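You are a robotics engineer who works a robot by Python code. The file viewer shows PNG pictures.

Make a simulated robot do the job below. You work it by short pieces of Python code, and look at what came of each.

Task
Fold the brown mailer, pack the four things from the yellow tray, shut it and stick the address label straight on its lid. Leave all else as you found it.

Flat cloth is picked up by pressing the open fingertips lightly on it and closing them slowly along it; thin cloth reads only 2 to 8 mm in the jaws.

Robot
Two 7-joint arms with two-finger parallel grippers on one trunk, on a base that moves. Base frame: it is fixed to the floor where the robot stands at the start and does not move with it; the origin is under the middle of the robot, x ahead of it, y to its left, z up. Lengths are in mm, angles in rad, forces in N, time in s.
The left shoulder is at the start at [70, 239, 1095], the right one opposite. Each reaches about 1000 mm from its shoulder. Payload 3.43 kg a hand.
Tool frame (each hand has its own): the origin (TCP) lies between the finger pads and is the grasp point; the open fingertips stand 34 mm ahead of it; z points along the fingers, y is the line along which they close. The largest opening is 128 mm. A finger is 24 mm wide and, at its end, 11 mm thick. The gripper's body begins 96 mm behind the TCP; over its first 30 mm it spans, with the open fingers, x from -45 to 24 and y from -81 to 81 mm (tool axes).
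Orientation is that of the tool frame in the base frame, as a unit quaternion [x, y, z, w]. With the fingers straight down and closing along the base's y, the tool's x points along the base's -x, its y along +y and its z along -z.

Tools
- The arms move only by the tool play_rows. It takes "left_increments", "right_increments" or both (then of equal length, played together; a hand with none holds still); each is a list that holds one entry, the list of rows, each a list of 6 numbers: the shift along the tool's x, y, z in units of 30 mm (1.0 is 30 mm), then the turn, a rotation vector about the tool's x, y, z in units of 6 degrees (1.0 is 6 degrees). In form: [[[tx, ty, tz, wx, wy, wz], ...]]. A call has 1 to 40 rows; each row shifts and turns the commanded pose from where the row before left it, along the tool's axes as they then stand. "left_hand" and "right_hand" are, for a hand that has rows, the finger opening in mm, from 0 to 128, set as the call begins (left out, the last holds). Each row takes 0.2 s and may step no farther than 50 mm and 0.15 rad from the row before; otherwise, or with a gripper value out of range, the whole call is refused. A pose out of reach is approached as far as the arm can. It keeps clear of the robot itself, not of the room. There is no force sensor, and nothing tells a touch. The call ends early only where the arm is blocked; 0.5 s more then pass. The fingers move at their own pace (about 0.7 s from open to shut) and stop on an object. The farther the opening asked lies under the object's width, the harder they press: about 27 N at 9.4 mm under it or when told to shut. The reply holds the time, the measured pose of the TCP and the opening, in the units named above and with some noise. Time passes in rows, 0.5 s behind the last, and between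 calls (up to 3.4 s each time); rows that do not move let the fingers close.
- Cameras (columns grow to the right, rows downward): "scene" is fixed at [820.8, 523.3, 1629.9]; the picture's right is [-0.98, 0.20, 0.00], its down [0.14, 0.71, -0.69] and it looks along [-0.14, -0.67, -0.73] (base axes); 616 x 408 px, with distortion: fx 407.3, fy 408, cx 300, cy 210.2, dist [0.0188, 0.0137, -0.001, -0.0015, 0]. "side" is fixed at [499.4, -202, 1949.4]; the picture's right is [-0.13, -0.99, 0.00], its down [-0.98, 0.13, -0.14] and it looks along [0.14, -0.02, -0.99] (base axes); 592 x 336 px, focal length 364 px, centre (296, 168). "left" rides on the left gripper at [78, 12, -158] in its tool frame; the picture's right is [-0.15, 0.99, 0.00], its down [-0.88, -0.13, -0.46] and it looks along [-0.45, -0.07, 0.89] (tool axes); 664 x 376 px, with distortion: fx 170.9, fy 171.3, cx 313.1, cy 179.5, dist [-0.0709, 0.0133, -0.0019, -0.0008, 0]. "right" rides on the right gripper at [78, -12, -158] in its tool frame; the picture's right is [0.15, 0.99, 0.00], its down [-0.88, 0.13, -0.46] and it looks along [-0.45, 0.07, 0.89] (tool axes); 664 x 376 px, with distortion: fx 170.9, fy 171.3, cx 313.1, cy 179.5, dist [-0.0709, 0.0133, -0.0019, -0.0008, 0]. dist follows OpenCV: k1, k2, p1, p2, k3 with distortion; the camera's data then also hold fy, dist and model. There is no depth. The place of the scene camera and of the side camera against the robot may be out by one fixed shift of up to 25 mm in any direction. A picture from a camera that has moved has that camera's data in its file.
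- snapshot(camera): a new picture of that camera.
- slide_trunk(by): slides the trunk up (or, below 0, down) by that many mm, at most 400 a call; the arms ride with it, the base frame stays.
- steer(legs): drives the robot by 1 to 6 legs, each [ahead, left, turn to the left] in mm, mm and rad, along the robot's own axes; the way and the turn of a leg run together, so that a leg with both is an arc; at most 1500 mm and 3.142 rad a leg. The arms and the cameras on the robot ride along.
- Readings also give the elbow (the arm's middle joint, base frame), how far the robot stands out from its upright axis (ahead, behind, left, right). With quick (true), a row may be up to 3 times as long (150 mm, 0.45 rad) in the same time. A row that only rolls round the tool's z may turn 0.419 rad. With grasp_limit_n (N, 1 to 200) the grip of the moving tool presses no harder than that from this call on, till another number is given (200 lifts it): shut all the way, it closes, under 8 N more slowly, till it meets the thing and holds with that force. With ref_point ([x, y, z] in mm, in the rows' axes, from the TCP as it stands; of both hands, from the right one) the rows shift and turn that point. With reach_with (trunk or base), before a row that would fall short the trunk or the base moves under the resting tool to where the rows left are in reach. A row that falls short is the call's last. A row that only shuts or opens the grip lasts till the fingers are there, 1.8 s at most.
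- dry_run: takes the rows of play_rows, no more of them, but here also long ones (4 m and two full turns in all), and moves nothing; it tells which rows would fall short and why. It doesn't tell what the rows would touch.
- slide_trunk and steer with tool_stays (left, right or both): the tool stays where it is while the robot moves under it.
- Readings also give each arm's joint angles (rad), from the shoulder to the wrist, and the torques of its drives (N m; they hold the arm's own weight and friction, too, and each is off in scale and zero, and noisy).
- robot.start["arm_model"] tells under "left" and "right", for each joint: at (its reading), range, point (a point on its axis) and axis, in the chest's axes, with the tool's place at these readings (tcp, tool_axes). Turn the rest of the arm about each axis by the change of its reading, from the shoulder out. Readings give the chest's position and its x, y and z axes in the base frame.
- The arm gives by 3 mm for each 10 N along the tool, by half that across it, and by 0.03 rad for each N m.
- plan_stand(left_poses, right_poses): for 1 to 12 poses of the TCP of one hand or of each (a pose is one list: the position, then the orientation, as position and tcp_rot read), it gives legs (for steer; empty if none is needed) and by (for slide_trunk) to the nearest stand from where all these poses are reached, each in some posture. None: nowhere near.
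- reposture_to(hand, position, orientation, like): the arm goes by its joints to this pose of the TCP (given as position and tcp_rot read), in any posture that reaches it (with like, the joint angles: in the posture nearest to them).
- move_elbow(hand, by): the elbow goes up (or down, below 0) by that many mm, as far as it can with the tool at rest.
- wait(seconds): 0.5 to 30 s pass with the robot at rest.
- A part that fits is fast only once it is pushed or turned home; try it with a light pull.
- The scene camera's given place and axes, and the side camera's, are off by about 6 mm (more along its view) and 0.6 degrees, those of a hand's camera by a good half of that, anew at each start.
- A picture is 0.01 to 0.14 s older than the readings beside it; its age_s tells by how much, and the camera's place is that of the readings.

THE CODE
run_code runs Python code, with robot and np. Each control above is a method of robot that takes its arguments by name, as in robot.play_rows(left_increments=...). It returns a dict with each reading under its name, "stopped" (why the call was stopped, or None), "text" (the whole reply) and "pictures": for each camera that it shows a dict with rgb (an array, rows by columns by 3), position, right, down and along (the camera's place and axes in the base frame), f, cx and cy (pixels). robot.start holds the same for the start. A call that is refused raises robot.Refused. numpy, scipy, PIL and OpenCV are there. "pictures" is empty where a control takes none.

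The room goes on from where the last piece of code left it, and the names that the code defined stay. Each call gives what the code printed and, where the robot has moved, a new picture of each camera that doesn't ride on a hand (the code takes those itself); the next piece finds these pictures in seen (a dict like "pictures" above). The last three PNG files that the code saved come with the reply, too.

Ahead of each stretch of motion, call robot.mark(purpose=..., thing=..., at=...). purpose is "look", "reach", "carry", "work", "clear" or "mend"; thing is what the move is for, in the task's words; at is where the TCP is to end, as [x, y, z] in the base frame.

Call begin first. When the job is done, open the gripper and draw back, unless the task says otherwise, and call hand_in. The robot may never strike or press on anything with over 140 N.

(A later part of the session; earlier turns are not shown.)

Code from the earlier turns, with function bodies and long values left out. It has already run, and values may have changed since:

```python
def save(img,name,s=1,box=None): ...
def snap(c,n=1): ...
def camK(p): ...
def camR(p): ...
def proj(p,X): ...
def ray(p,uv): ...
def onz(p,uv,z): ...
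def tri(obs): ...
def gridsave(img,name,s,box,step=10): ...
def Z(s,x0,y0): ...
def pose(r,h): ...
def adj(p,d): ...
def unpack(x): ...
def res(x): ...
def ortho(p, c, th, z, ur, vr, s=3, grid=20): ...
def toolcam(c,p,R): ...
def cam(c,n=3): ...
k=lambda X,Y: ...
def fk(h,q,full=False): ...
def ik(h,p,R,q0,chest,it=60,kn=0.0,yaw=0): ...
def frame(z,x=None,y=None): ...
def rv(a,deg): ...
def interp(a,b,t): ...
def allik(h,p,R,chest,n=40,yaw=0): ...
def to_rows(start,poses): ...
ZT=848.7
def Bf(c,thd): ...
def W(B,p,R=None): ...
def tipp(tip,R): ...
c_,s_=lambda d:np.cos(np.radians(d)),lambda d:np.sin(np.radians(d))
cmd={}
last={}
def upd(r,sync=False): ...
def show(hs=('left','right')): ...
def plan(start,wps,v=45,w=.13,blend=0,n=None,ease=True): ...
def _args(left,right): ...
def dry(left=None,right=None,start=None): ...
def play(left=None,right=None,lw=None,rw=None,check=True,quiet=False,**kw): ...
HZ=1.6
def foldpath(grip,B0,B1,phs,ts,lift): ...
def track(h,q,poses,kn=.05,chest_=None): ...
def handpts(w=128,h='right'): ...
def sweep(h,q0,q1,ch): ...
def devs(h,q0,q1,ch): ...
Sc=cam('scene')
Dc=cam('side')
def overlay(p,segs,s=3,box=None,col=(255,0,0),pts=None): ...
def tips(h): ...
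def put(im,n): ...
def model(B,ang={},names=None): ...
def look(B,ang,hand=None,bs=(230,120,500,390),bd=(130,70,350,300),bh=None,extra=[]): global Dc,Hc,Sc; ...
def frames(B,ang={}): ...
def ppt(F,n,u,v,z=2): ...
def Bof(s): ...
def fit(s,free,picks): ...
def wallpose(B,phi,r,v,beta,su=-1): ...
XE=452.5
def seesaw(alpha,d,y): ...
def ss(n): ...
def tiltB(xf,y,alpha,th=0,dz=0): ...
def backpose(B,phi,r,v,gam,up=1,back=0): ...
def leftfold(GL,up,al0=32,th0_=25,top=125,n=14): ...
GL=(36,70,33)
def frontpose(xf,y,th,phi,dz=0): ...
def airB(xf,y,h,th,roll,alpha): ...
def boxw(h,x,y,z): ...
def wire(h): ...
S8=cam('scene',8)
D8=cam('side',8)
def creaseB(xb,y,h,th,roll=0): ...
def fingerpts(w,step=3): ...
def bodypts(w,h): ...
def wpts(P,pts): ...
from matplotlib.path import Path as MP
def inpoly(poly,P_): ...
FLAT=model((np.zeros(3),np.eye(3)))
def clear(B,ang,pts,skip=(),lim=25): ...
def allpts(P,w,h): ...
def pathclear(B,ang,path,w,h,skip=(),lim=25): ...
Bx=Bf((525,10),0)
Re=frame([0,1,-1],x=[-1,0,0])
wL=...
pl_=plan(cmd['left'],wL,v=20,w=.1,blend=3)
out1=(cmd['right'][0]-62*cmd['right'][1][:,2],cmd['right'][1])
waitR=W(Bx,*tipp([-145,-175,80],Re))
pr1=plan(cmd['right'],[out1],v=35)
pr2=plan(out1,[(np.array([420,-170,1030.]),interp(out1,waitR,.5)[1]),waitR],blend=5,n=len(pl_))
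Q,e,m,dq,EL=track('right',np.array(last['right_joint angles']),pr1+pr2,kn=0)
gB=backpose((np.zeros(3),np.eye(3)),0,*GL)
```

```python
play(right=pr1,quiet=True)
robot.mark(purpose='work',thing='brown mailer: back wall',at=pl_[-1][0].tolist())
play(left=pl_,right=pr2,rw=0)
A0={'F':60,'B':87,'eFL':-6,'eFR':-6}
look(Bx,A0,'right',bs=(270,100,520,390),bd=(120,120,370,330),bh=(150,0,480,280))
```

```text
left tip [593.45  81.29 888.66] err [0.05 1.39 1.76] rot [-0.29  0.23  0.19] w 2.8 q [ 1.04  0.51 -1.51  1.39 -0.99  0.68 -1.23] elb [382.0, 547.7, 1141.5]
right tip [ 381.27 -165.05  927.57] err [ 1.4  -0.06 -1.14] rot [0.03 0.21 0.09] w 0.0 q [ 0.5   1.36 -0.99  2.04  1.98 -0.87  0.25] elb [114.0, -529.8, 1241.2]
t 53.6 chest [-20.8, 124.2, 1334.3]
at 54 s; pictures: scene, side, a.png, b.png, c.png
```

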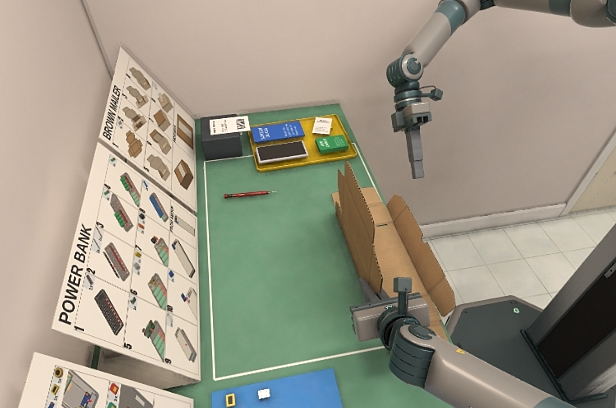

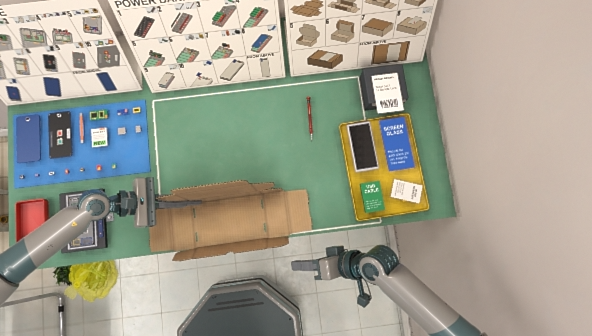

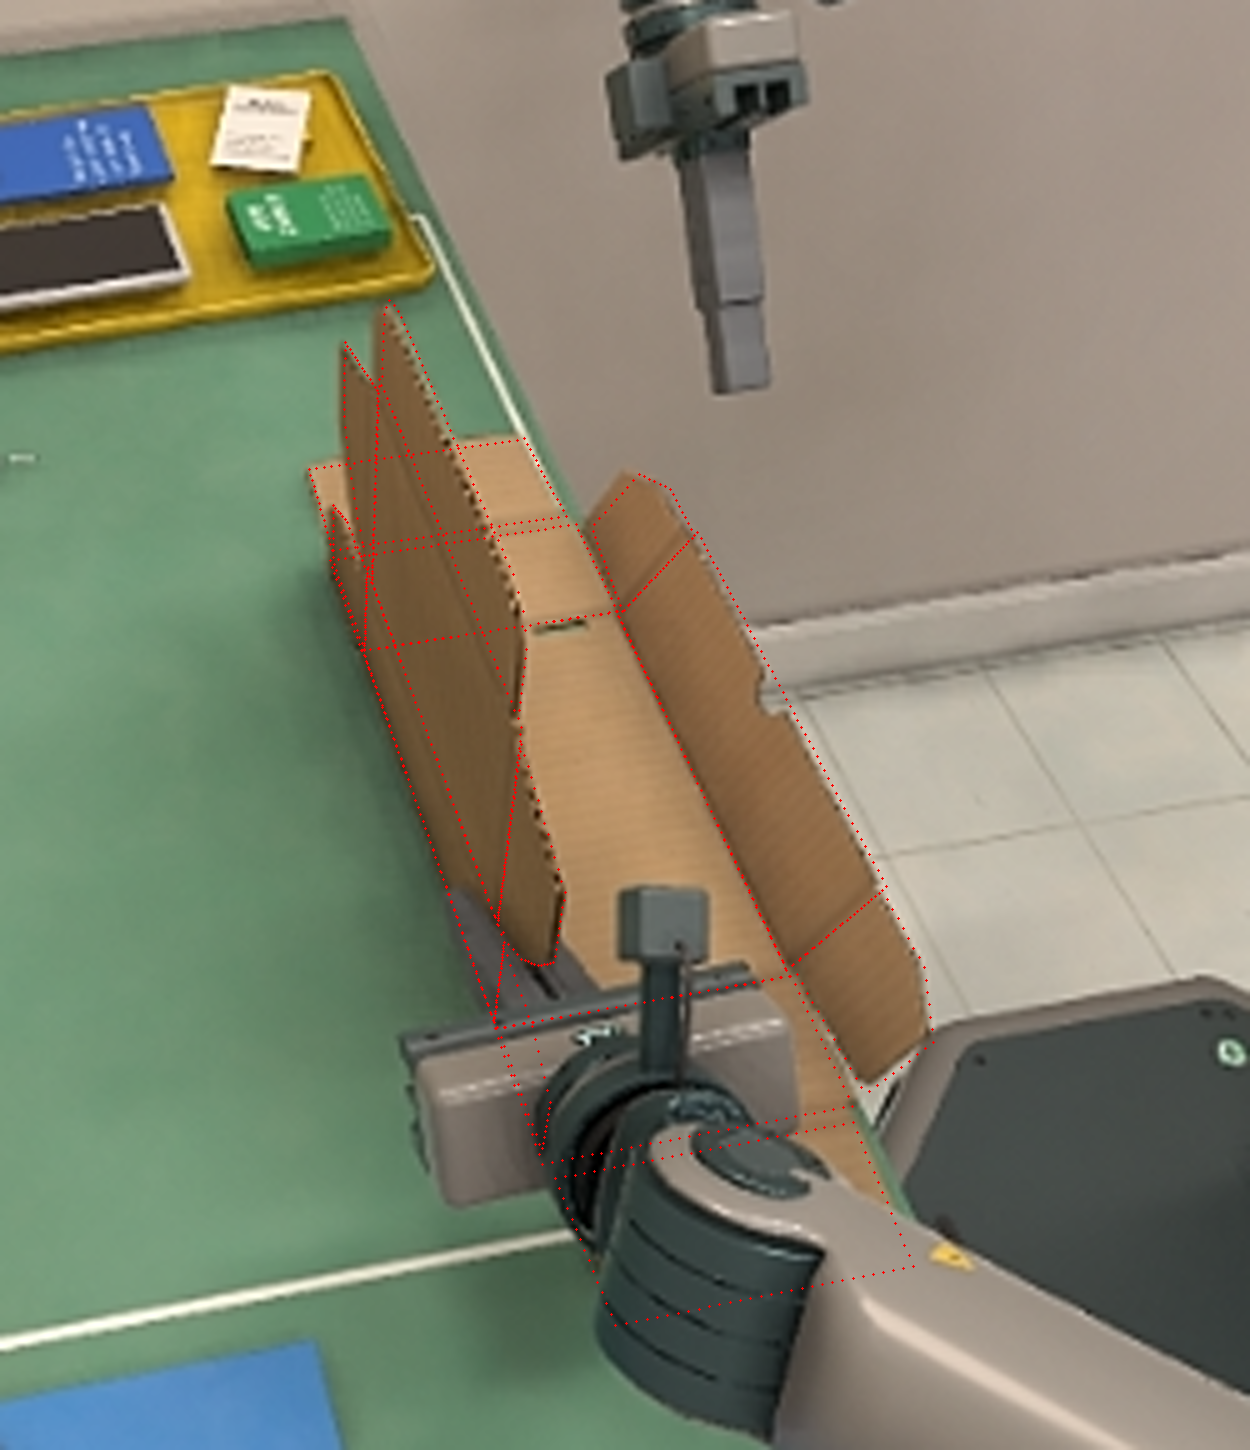

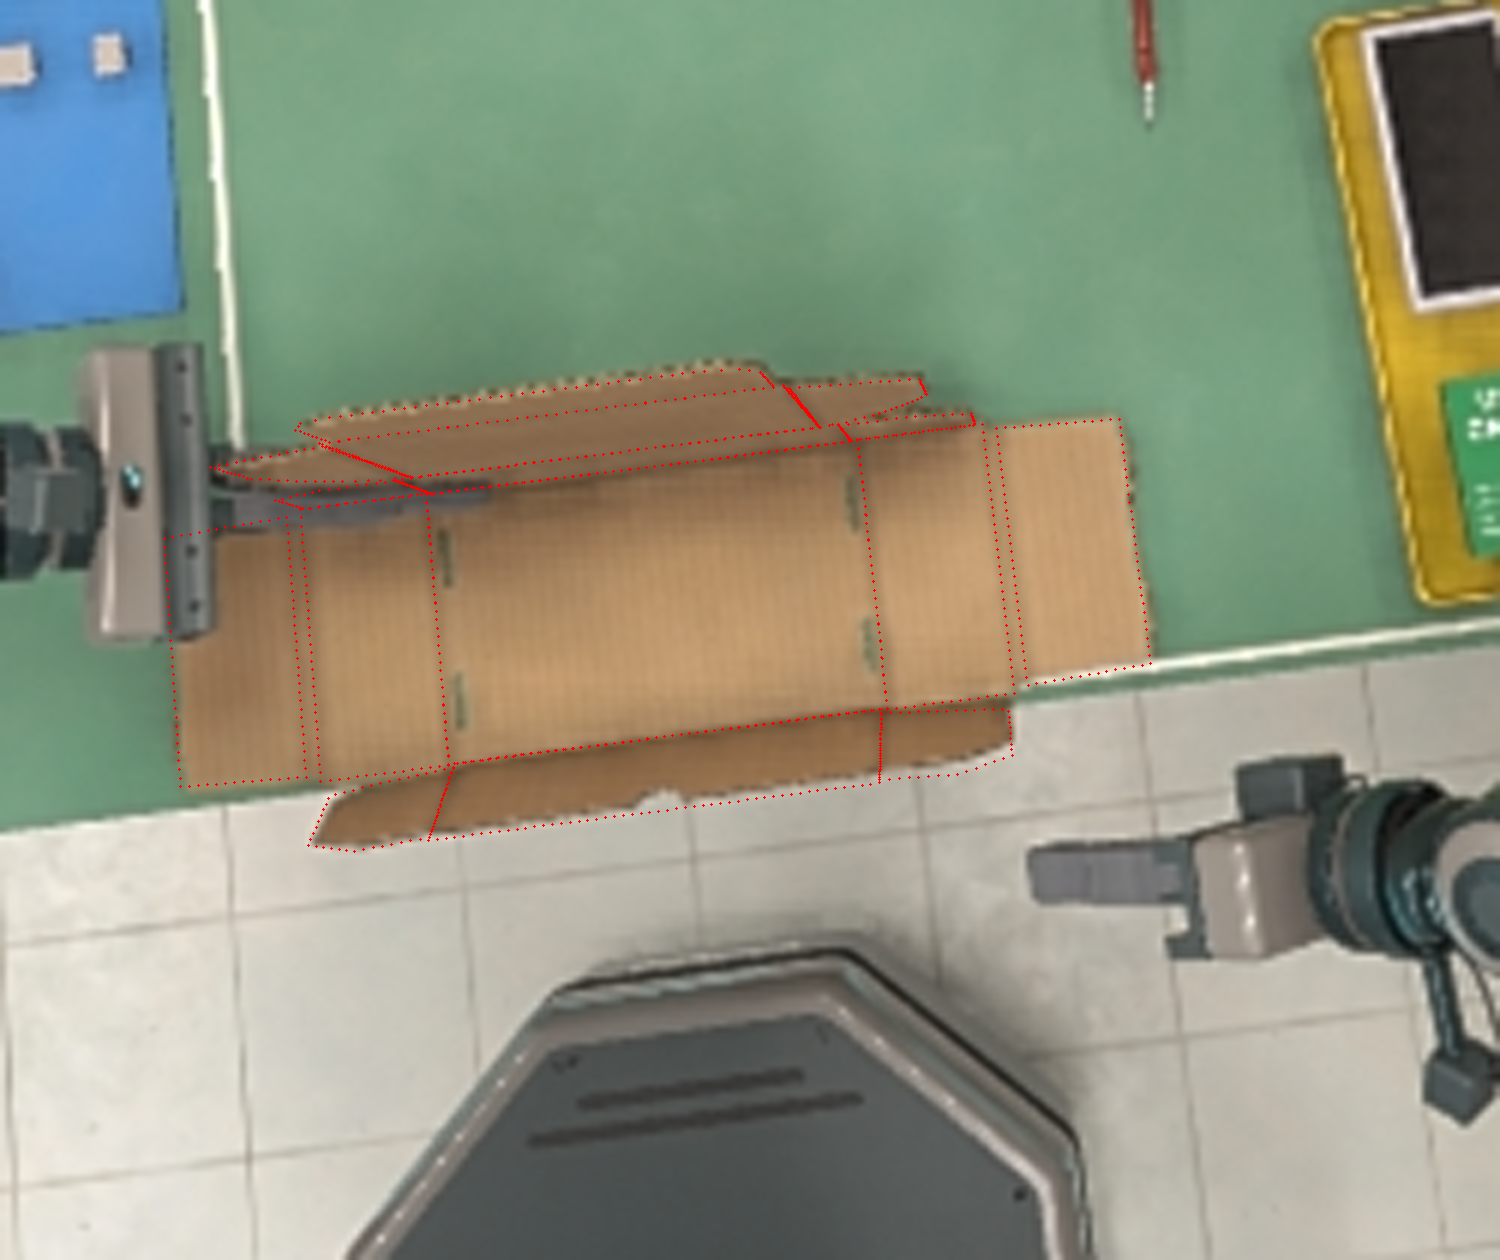

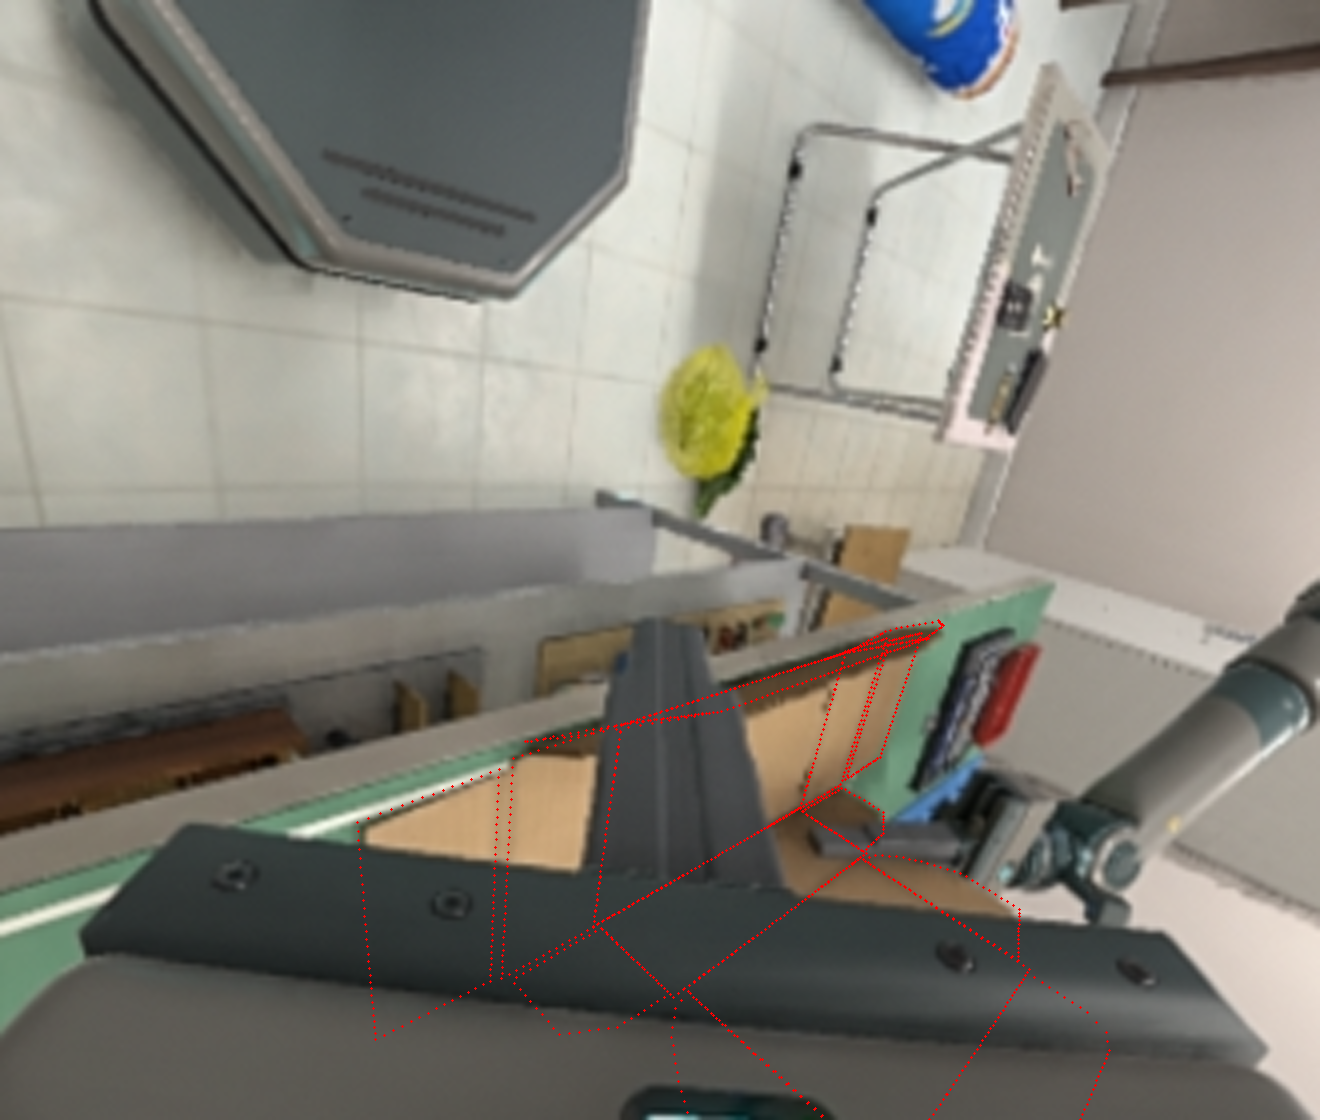

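```python
Bx=Bf((526,10),0.2)
def earpush(B,ang,n,sv,pts):
    F=frames(B,ang); L_=(np.c_[pts,np.ones(len(pts))]@np.linalg.inv(F[n]).T)[:,:3]
    r=np.abs(L_[:,0])-66.5; d=sv*L_[:,1]-105.5; nn=L_[:,2]-HZ; rho=np.hypot(d,nn)
    lim=np.interp(r,[3.5,6.5,44.5,58.5,60.5],[59,62.5,62.5,36.5,0],0,0)*(np.sign(L_[:,0])==(1 if n=='B' else -1))
    ok=rho<lim
    if not ok.any(): return None
    al=np.degrees(np.arctan2(nn,d)+1.5/rho)[ok]; i=al.argmax(); return round(al[i]),round(rho[ok][i]),round(r[ok][i])
def earpath(B,ang,n,sv,R,r,d,off,psis):
    F=frames(B,ang); su=1 if n=='B' else -1; out=[]
    for ps in psis:
        loc=[su*(66.5+r),sv*(105.5+d*c_(ps)+off*s_(ps)),HZ+d*s_(ps)-off*c_(ps),1]
        out.append(tipp((F[n]@loc)[:3],B[1]@R))
    return out
fe=earpath(Bx,A0,'F',-1,Re,26,42,16,np.linspace(-28,70,9))
be=earpath(Bx,A0,'B',-1,Re,32,42,14,np.linspace(-15,72,9))
fp=fingerpts(0,2)
for P in fe: print((P[0]+34*P[1][:,2]-Bx[0]).round(),earpush(Bx,A0,'F',-1,wpts(P,fp)),clear(Bx,A0,allpts(P,0,'right'),('eFR',)))
for P in be: print((P[0]+34*P[1][:,2]-Bx[0]).round(),earpush(Bx,A0,'B',-1,wpts(P,fp)),clear(Bx,A0,allpts(P,0,'right'),('eBR',)))
```

```text
[-108. -135.    7.] (-5, 49, 50) {}
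[-102. -142.   11.] (2, 54, 49) {'oR': 23.7}
[ -95. -147.   15.] (9, 56, 46) {'oR': 17.4}
[ -87. -150.   19.] (17, 59, 45) {'oR': 13.2, 'table': 11.6}
[ -79. -151.   24.] (24, 62, 44) {'oR': 14.8, 'table': 16.4}
[ -71. -150.   29.] (36, 43, 27) {'oR': 19.6, 'table': 21.2}
[ -63. -147.   33.] (47, 47, 27) {'oR': 24.1}
[ -56. -142.   38.] (57, 50, 27) {}
[ -50. -135.   41.] (67, 53, 27) {}
[  93. -142.   32.] (-10, 61, 39) {'table': 24.5}
[  86. -146.   33.] (-3, 62, 44) {'oR': 24.1, 'table': 24.9}
[  78. -149.   33.] (8, 36, 39) {'oR': 23.7}
[  69. -150.   34.] (20, 38, 39) {'oR': 24.1}
[  61. -149.   34.] (31, 41, 39) {'oR': 24.6}
[  53. -147.   34.] (42, 44, 39) {}
[  45. -143.   35.] (52, 47, 39) {}
[  39. -138.   35.] (61, 49, 39) {}
[  33. -132.   35.] (71, 51, 39) {}
at 54 s; pictures: none, as the robot has not moved
```

```python
def T_(B,p,R): return W(B,*tipp(p,R))
def clamppose(B,phi,sv,e=22,xe=16.5,back=0,up=0,camup=False,dv=0):
    z=np.array([c_(e),0,-s_(e)]); dn=np.array([-s_(e),0,-c_(e)]); R=frame(z,x=-dn if camup else dn)
    edge=np.array([-66.5-63*c_(phi)-1.5*s_(phi),sv*105.5+dv,HZ+63*s_(phi)-1.5*c_(phi)])
    return W(B,edge-(xe+up)*dn+(97-back)*z,R)
e1=plan(cmd['right'],[T_(Bx,p,Re) for p in([-122,-149,30],[-85,-149,26],[-63,-146,34],[-47,-132,42])],v=22,blend=1.5)
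e2=plan(e1[-1],[T_(Bx,p,Re) for p in([-48,-166,62],[45,-200,58],[95,-188,45],[94,-153,34],[61,-149,34],[45,-143,35],[32,-131,35])],v=26,blend=1.2)
print([earpush(Bx,A0,'F',-1,wpts(P,fp)) for P in e1+e2[:4]]); print([earpush(Bx,A0,'B',-1,wpts(P,fp)) for P in e2])
A1=dict(A0,eFR=60,eBR=60)
print(pathclear(Bx,A0,e1,0,'right',('eFR',)),pathclear(Bx,dict(A0,eFR=60),e2[2:],0,'right',('eBR',)))
preC=clamppose(Bx,60,-1,back=75,up=22)
e3a=plan(e2[-1],[T_(Bx,[28,-165,68],Re)],v=30)
e3=plan(e2[-1],[T_(Bx,[26,-168,72],Re),(W(Bx,[-45,-165,135]),interp(e2[-1],preC,.5)[1]),preC],blend=3)
print(pathclear(Bx,A1,e3[1:4],0,'right'),pathclear(Bx,A1,e3[4:],84,'right'))
ap=plan(preC,[clamppose(Bx,60,-1,back=10,up=3)]+[clamppose(Bx,ph,-1) for ph in(60,70,80,87)],v=18,blend=1)
print(dry(right=e1+e2+e3+ap))
Q,e,m,dq,EL=track('right',np.array(last['right_joint angles']),e1+e2+e3+ap,kn=0); print(e,m,Q[-1],EL[-1])
```

```text
[None, None, None, (-19, 61, 44), (7, 49, 51), (27, 38, 31), (51, 46, 27), (65, 51, 26), (72, 55, 26), (65, 59, 30), (50, 62, 43), None, None]
[None, None, None, None, None, None, None, None, (-11, 62, 44), (7, 38, 40), (43, 42, 39), (63, 48, 39), (72, 52, 39)]
{'oR': 19.3, 'table': 20.8} {'oR': 24.6}
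{'eBR': 24.5} {'eFR': 10.8}
every row is in reach
3.759685089595134e-08 0.09813096663463883 [ 0.31  0.75 -1.07  2.06 -0.55 -1.11  1.43] [ 161.55 -384.88 1023.23]
at 54 s; pictures: scene, side
```

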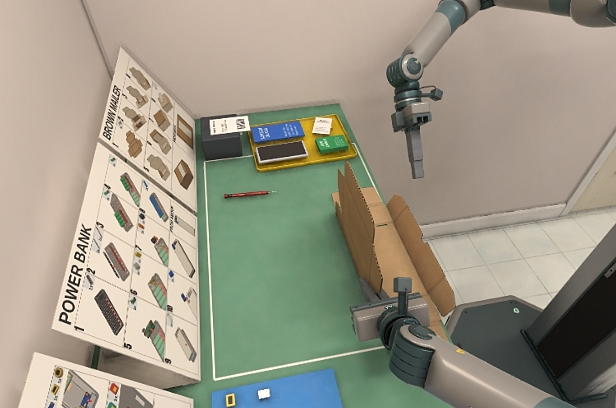

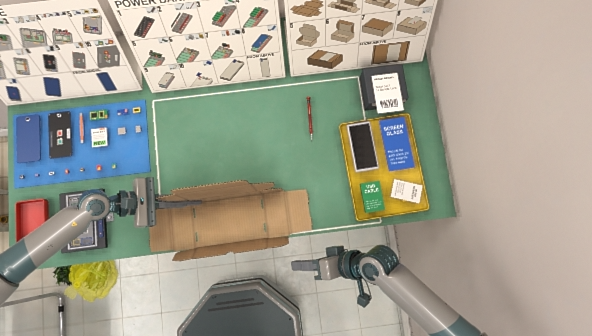

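```python
robot.mark(purpose='work',thing='brown mailer: right ears',at=e2[-1][0].tolist())
e3a=plan(e2[-1],[T_(Bx,[15,-172,80],Re)],v=30)
play(right=e1+e2+e3a)
look(Bx,A1,'right',bs=(300,130,470,330),bd=(180,150,350,300),bh=(150,0,480,280))
```

```text
right tip [ 541.66 -162.19  927.43] err [ 0.12 -0.21 -1.24] rot [-0.08 -0.03  0.16] w 0.0 q [ 0.79  1.04 -1.    1.58  1.97 -1.16  0.23] elb [224.5, -469.8, 1176.3]
t 59.5 chest [-21.9, 124.0, 1333.7]
at 60 s; pictures: scene, side, a.png, b.png, c.png
```

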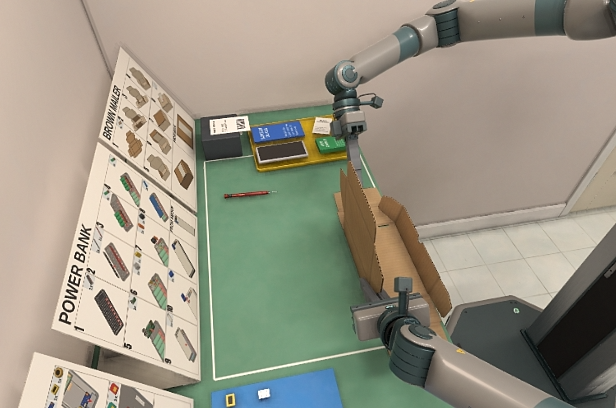

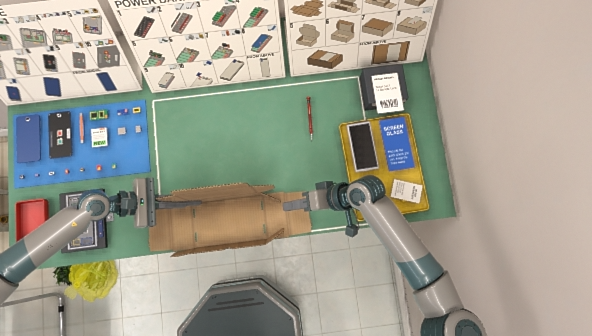

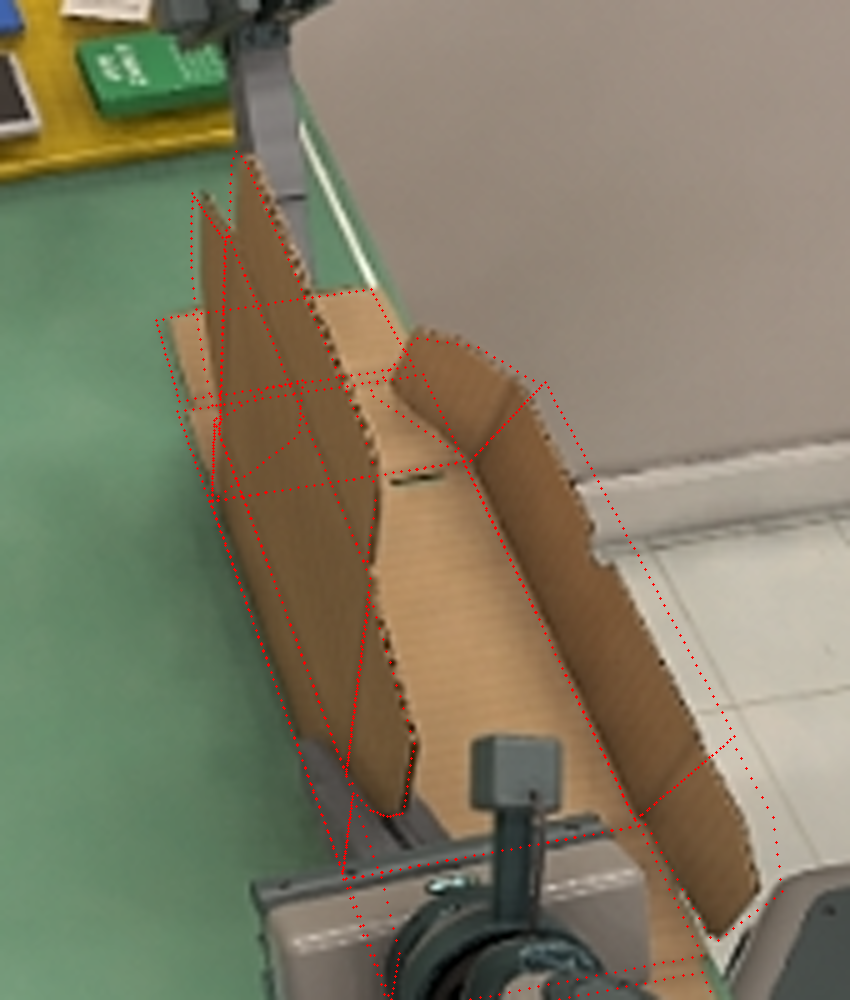

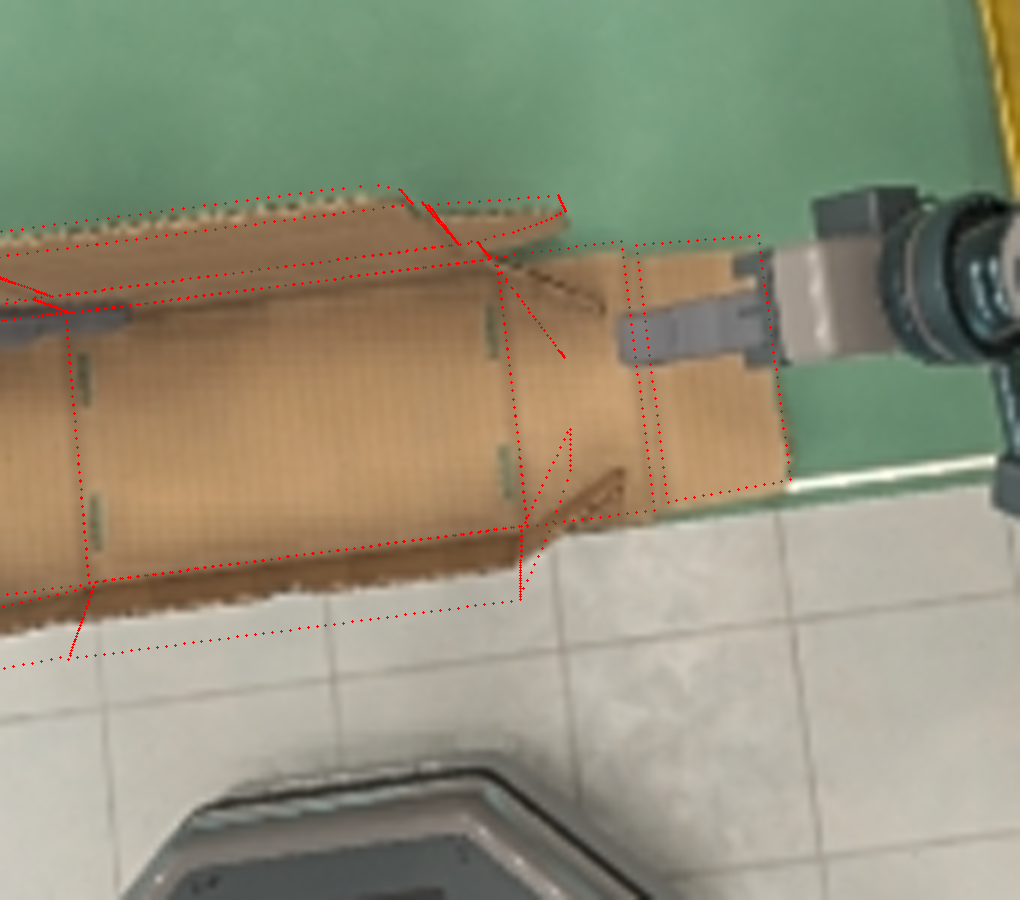

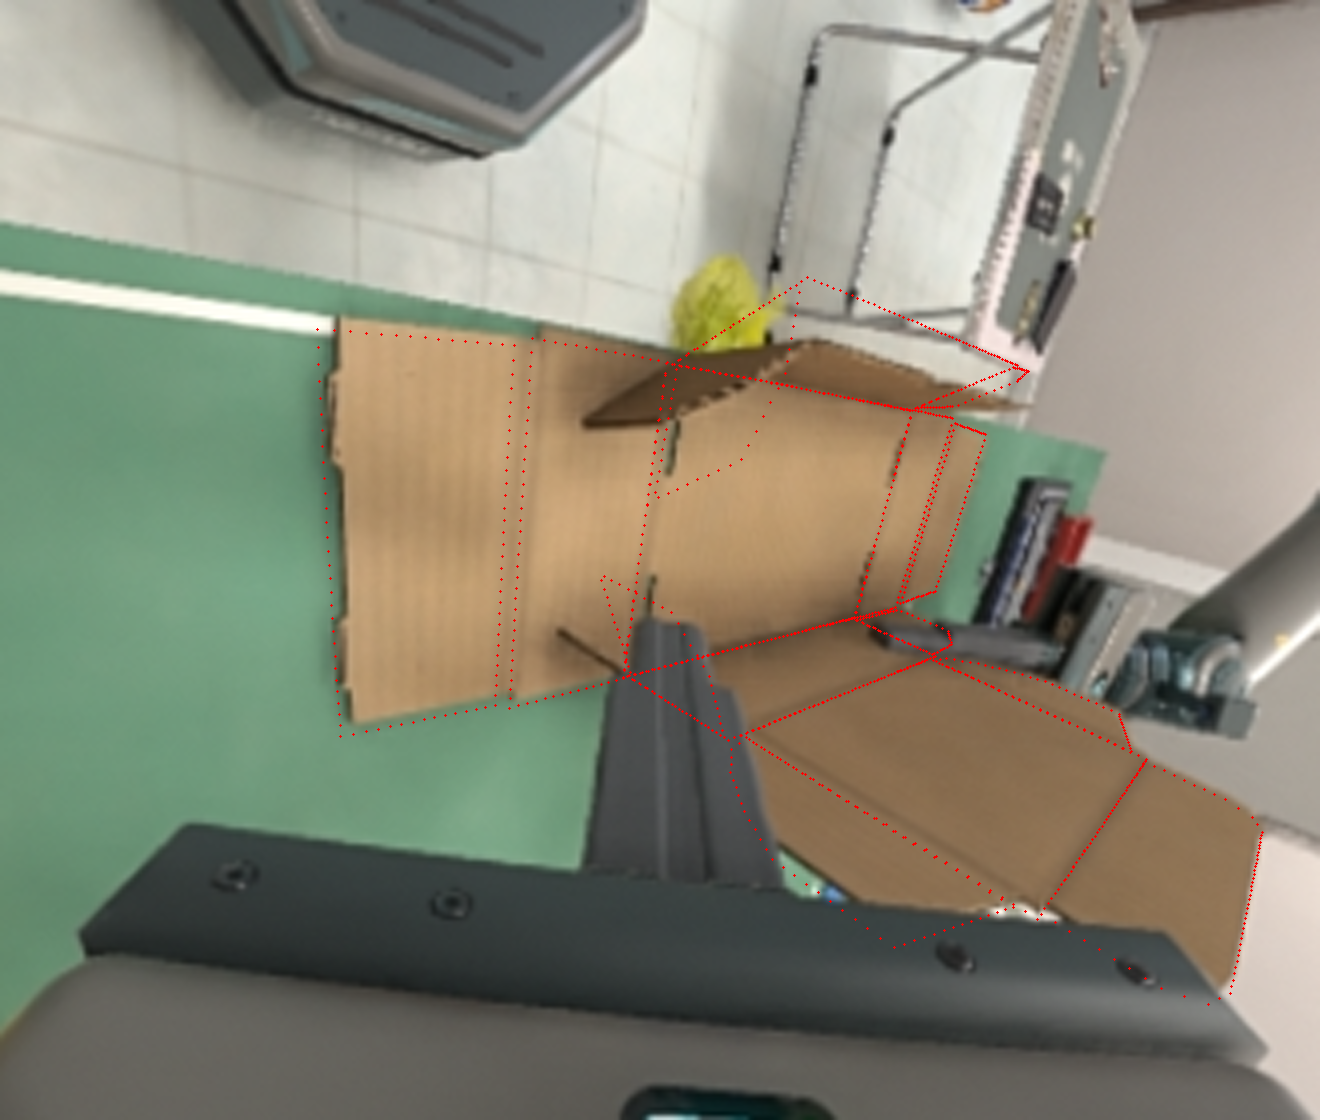

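```python
Sa,Da,Ha=cam('scene',6),cam('side',6),cam('right',4)
r=robot.wait(seconds=3); upd(r)
Sb,Db,Hb=cam('scene',6),cam('side',6),cam('right',4)
put(np.hstack([overlay(Ha,[],7,(270,65,415,190)),overlay(Hb,[],7,(270,65,415,190))]),'a')
put(np.hstack([overlay(Sa,[],8,(360,185,465,325)),overlay(Sb,[],8,(360,185,465,325))]),'b')
put(overlay(Db,[],10,(160,180,320,265)),'c')
```

```text
at 63 s; pictures: scene, side, b.png, c.png
```

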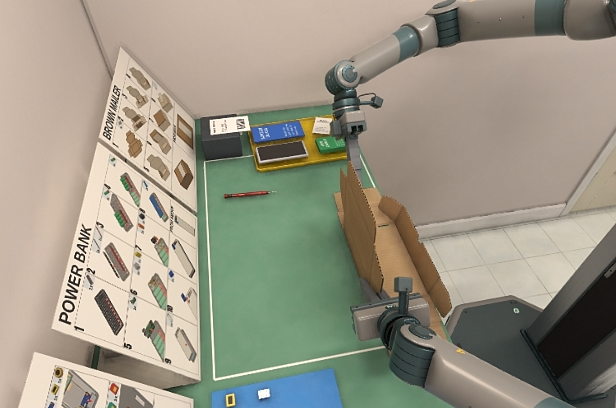

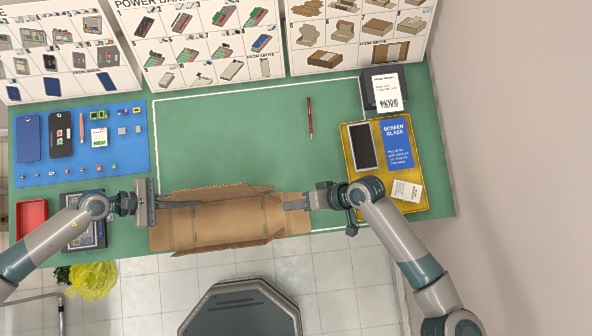

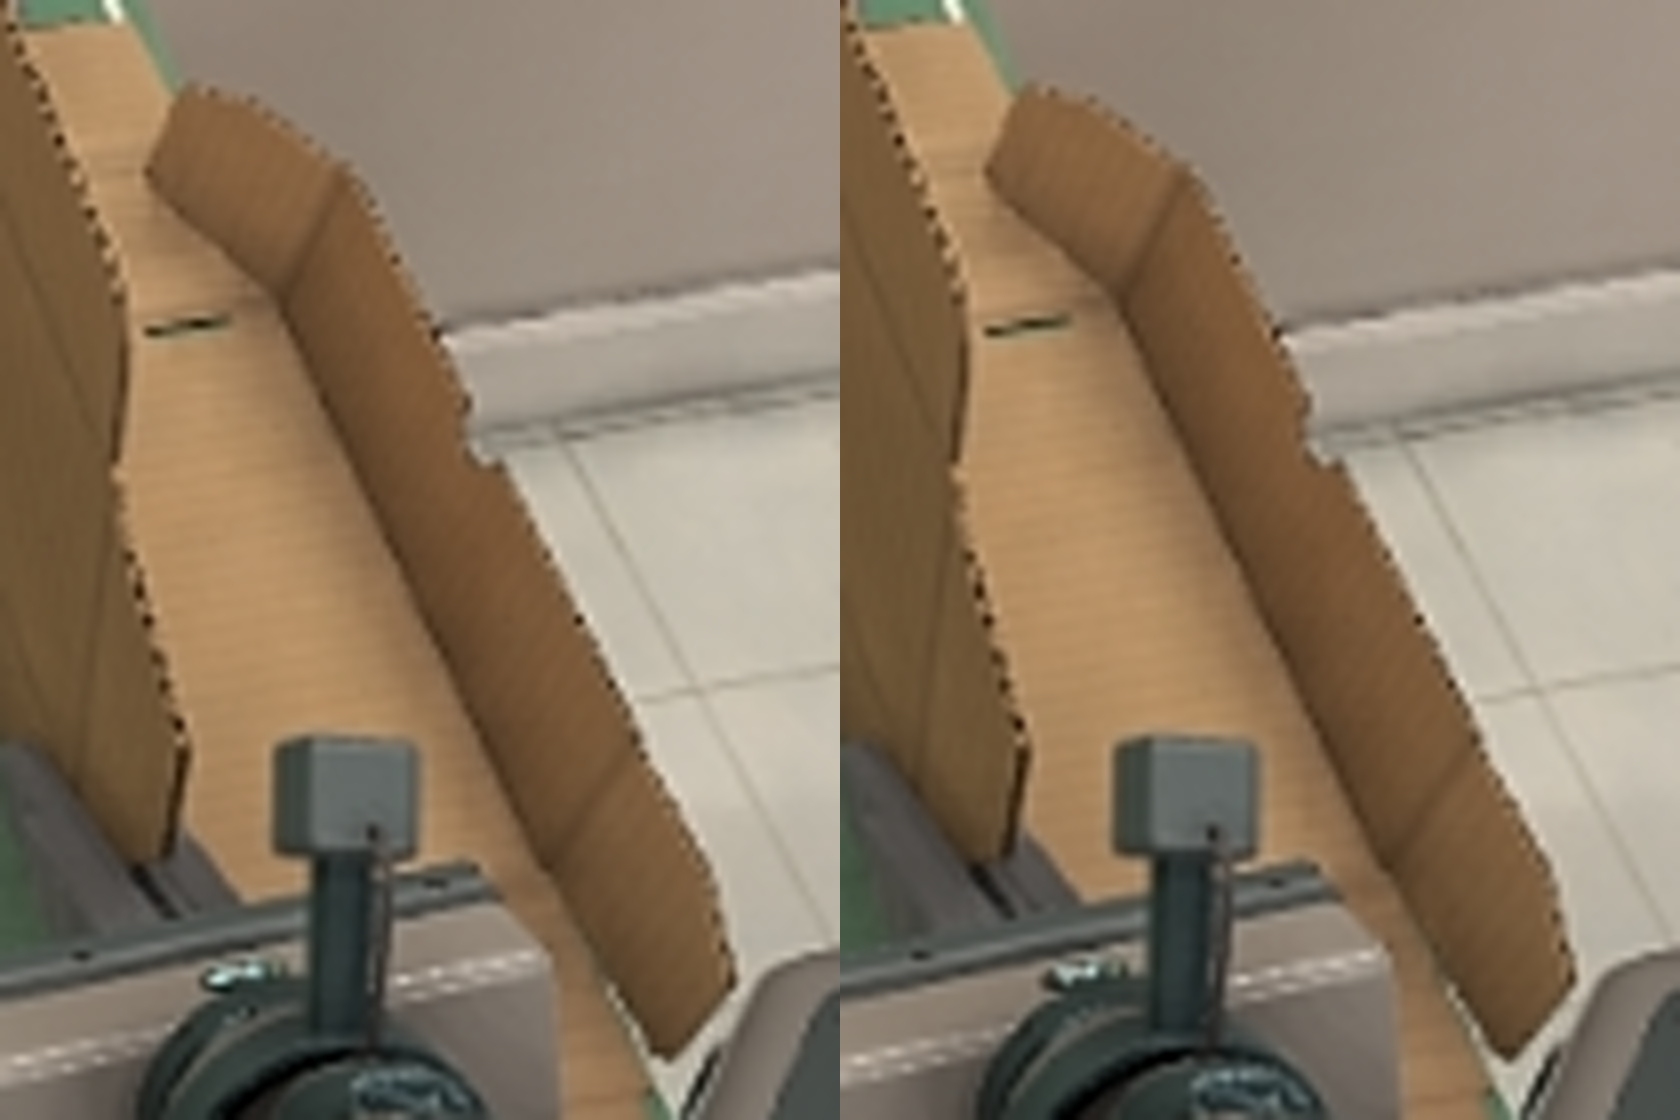

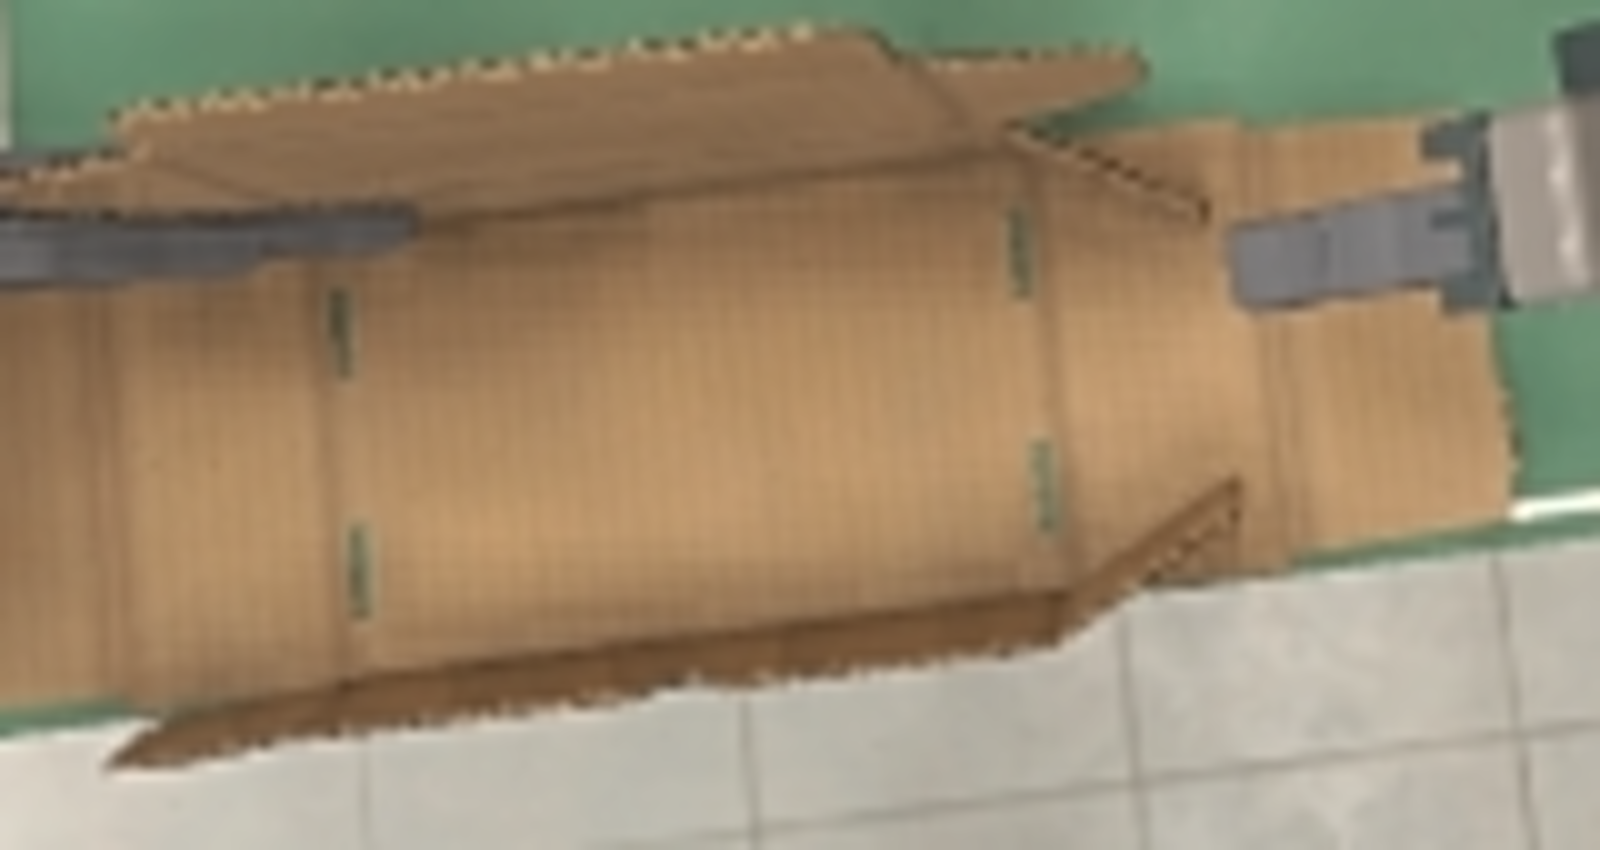

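```python
zs=Z(8,360,185); zd=Z(10,160,180)
pk=[(Db,('base',35.5,102),zd(340,332)),(Db,('base',-35.5,102),zd(360,570)),(Db,('base',35.5,-102),zd(1019,251)),(Db,('base',-35.5,-102),zd(1046,487)),
(Db,('eFR',-72,-167),zd(1238,480)),(Db,('eFR',-111,-168),zd(1238,515)),(Db,('F',-129.5,-105.5),zd(1058,640)),(Db,('eBR',111,-168),zd(1205,210)),(Db,('eFL',-111,168),zd(108,768)),(Db,('iR',-61,-240),zd(1512,517)),
(Sb,('eFR',-72,-167),zs(146,172)),(Sb,('eFR',-111,-168),zs(186,84)),(Sb,('F',-129.5,-105.5),zs(348,170)),(Sb,('eFL',-111,168),zs(736,982)),(Sb,('eFL',-72,167),zs(668,1060)),(Sb,('base',-35.5,-102),zs(188,326)),(Db,('dR',233,-151.5),zd(1135,50))]
s=fit(dict(x=525,y=10,th=-1,F=75,B=87,eFR=30,eBR=30,eFL=-6),['x','y','th','F','B','eFR','eBR','eFL'],pk)
put(overlay(Hb,list(model(Bof(s),s).values()),5,(220,50,480,250)),'a')
```

```text
{'x': 522.9, 'y': 10.3, 'th': -0.3, 'F': 78.9, 'B': 87.5, 'eFR': 26.6, 'eBR': 29.1, 'eFL': -5.7} 
res [[0.1, -0.1], [-0.0, 0.1], [0.1, -0.2], [-0.1, 0.0], [0.3, -0.0], [0.4, -0.8], [-0.3, 0.5], [-0.1, -0.0], [-0.9, -0.1], [0.6, 0.0], [0.2, -0.0], [-0.2, -0.2], [0.0, -0.8], [0.2, 0.2], [0.1, 0.2], [0.0, 0.2], [-0.0, 0.0]]
at 63 s; pictures: a.png
```

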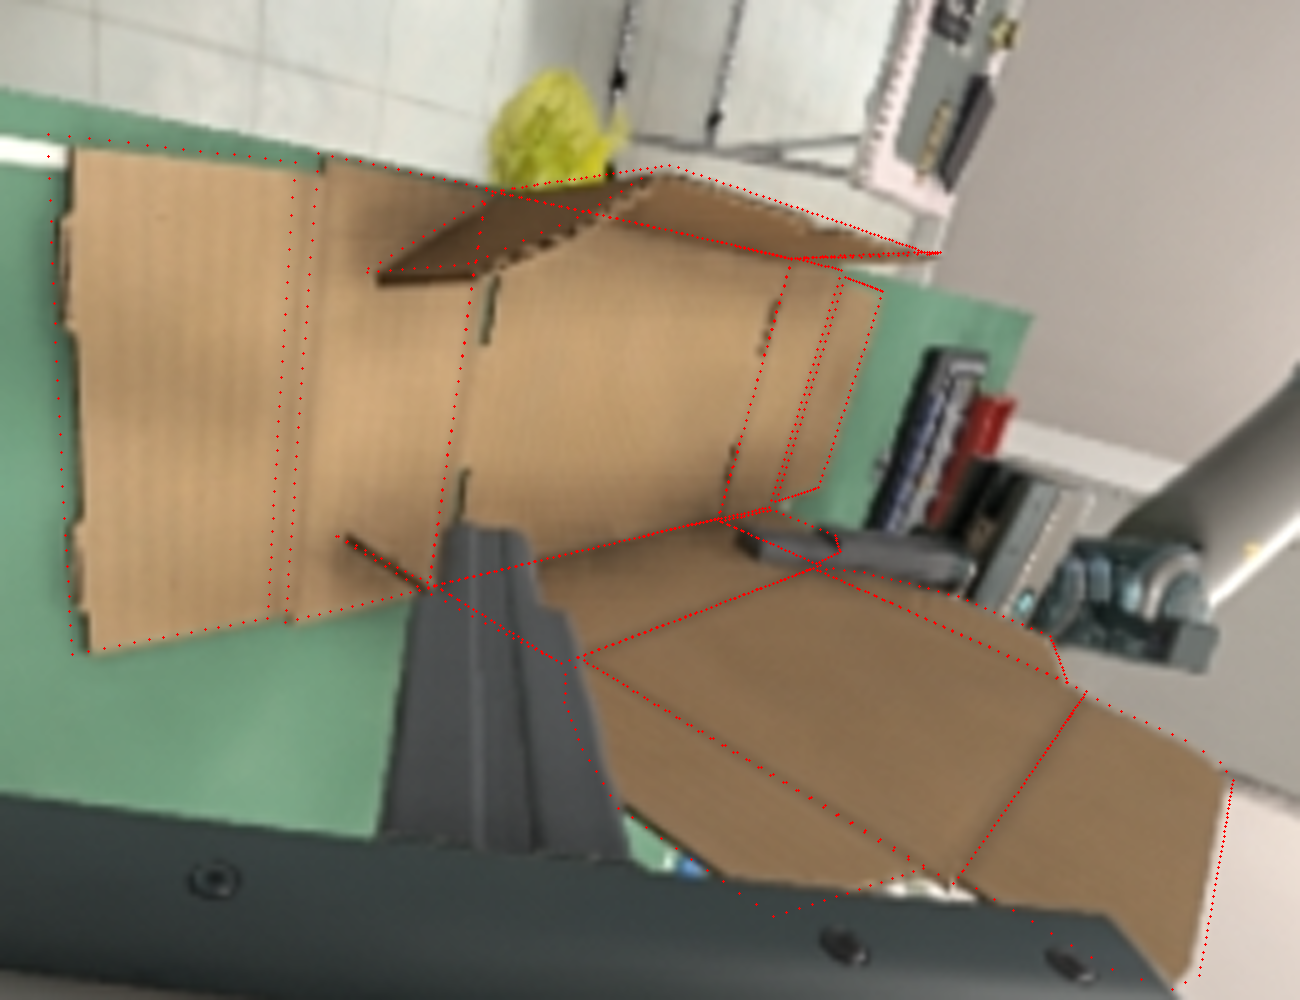

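```python
Bx=Bof(s); A2=dict(s)
be=earpath(Bx,A2,'B',-1,Re,33,44,15,np.linspace(22,134,10))
for P in be: print((P[0]+34*P[1][:,2]-Bx[0]).round(),earpush(Bx,A2,'B',-1,wpts(P,fp)),clear(Bx,A2,allpts(P,0,'right'),('eBR',)))
e4=plan(cmd['right'],[T_(Bx,[58,-192,55],Re),T_(Bx,[68,-168,40],Re)]+be,v=18,blend=1.2)
print([earpush(Bx,A2,'B',-1,wpts(P,fp)) for P in e4],dry(right=e4))
```

```text
[  65. -152.   35.] (23, 41, 40) {}
[  55. -151.   35.] (36, 45, 40) {}
[  45. -147.   36.] (48, 48, 40) {}
[  37. -141.   36.] (59, 51, 40) {}
[  30. -134.   36.] (69, 53, 40) {}
[  25. -125.   36.] (80, 56, 40) {}
[  22. -115.   37.] (89, 58, 40) {}
[  21. -105.   37.] (105, 36, 41) {}
[ 22. -95.  37.] (120, 38, 41) {}
[ 25. -86.  36.] (134, 41, 41) {'dR': 18.6}
[None, None, None, None, None, (17, 51, 44), (33, 44, 40), (53, 48, 40), (70, 53, 40), (87, 57, 40), (111, 36, 41), (127, 39, 41), (134, 41, 41)] every row is in reach
at 63 s; pictures: scene, side
```

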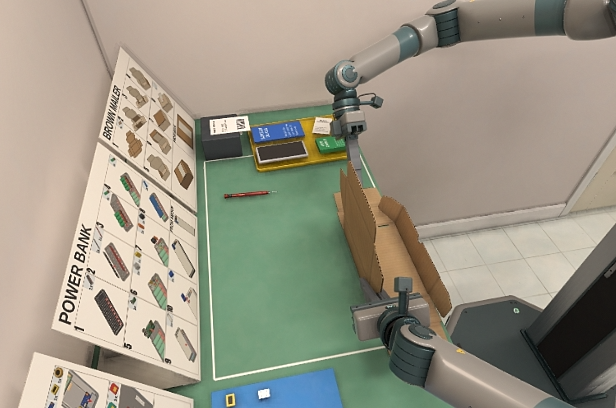

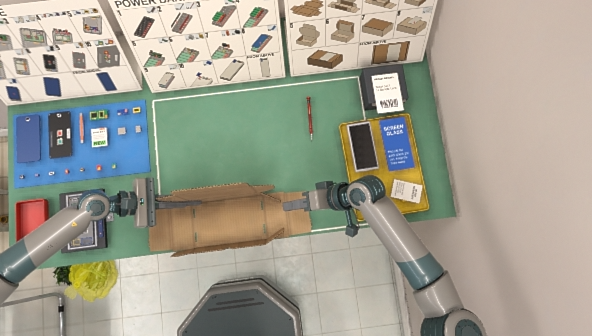

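```python
robot.mark(purpose='work',thing='brown mailer: back right ear',at=e4[-1][0].tolist())
play(right=e4); show(['left']); print(last['right_joint torques'],last['left_joint torques'])
def look2(B,ang,hand,bd=(160,170,330,270),bh=(220,40,480,250),bs=(320,140,470,330),dots=True):
    global Sc,Dc,Hc
    Sc=cam('scene',4); Dc=cam('side',5); Hc=cam(hand); segs=list(model(B,ang).values()) if dots else []
    put(overlay(Sc,segs,6,bs),'a'); put(overlay(Dc,segs,9,bd),'b'); put(overlay(Hc,segs,5,bh),'c')
look2(Bx,dict(A2,eBR=134),'right')
```

```text
right tip [547.33 -76.39 884.13] err [-0.93 -0.8  -0.95] rot [-0.08  0.04  0.19] w 0.0 q [ 0.78  0.91 -1.07  1.61  1.83 -1.04  0.36] elb [257.3, -430.2, 1139.5]
t 65.7 chest [-21.7, 124.3, 1333.7]
left tip [592.67  82.21 889.03] err [-0.55  2.29  2.16] rot [-0.23  0.07 -0.28] w 2.8 q [ 1.04  0.52 -1.51  1.39 -0.99  0.68 -1.23] elb [382.0, 547.7, 1141.5]
t 65.7 chest [-21.7, 124.3, 1333.7]
[17.48, 8.9, 7.61, 3.34, 1.0, 0.33, -0.1] [25.24, 0.7, 8.12, 5.26, 0.32, -0.72, -0.2]
at 66 s; pictures: scene, side, a.png, b.png, c.png
```

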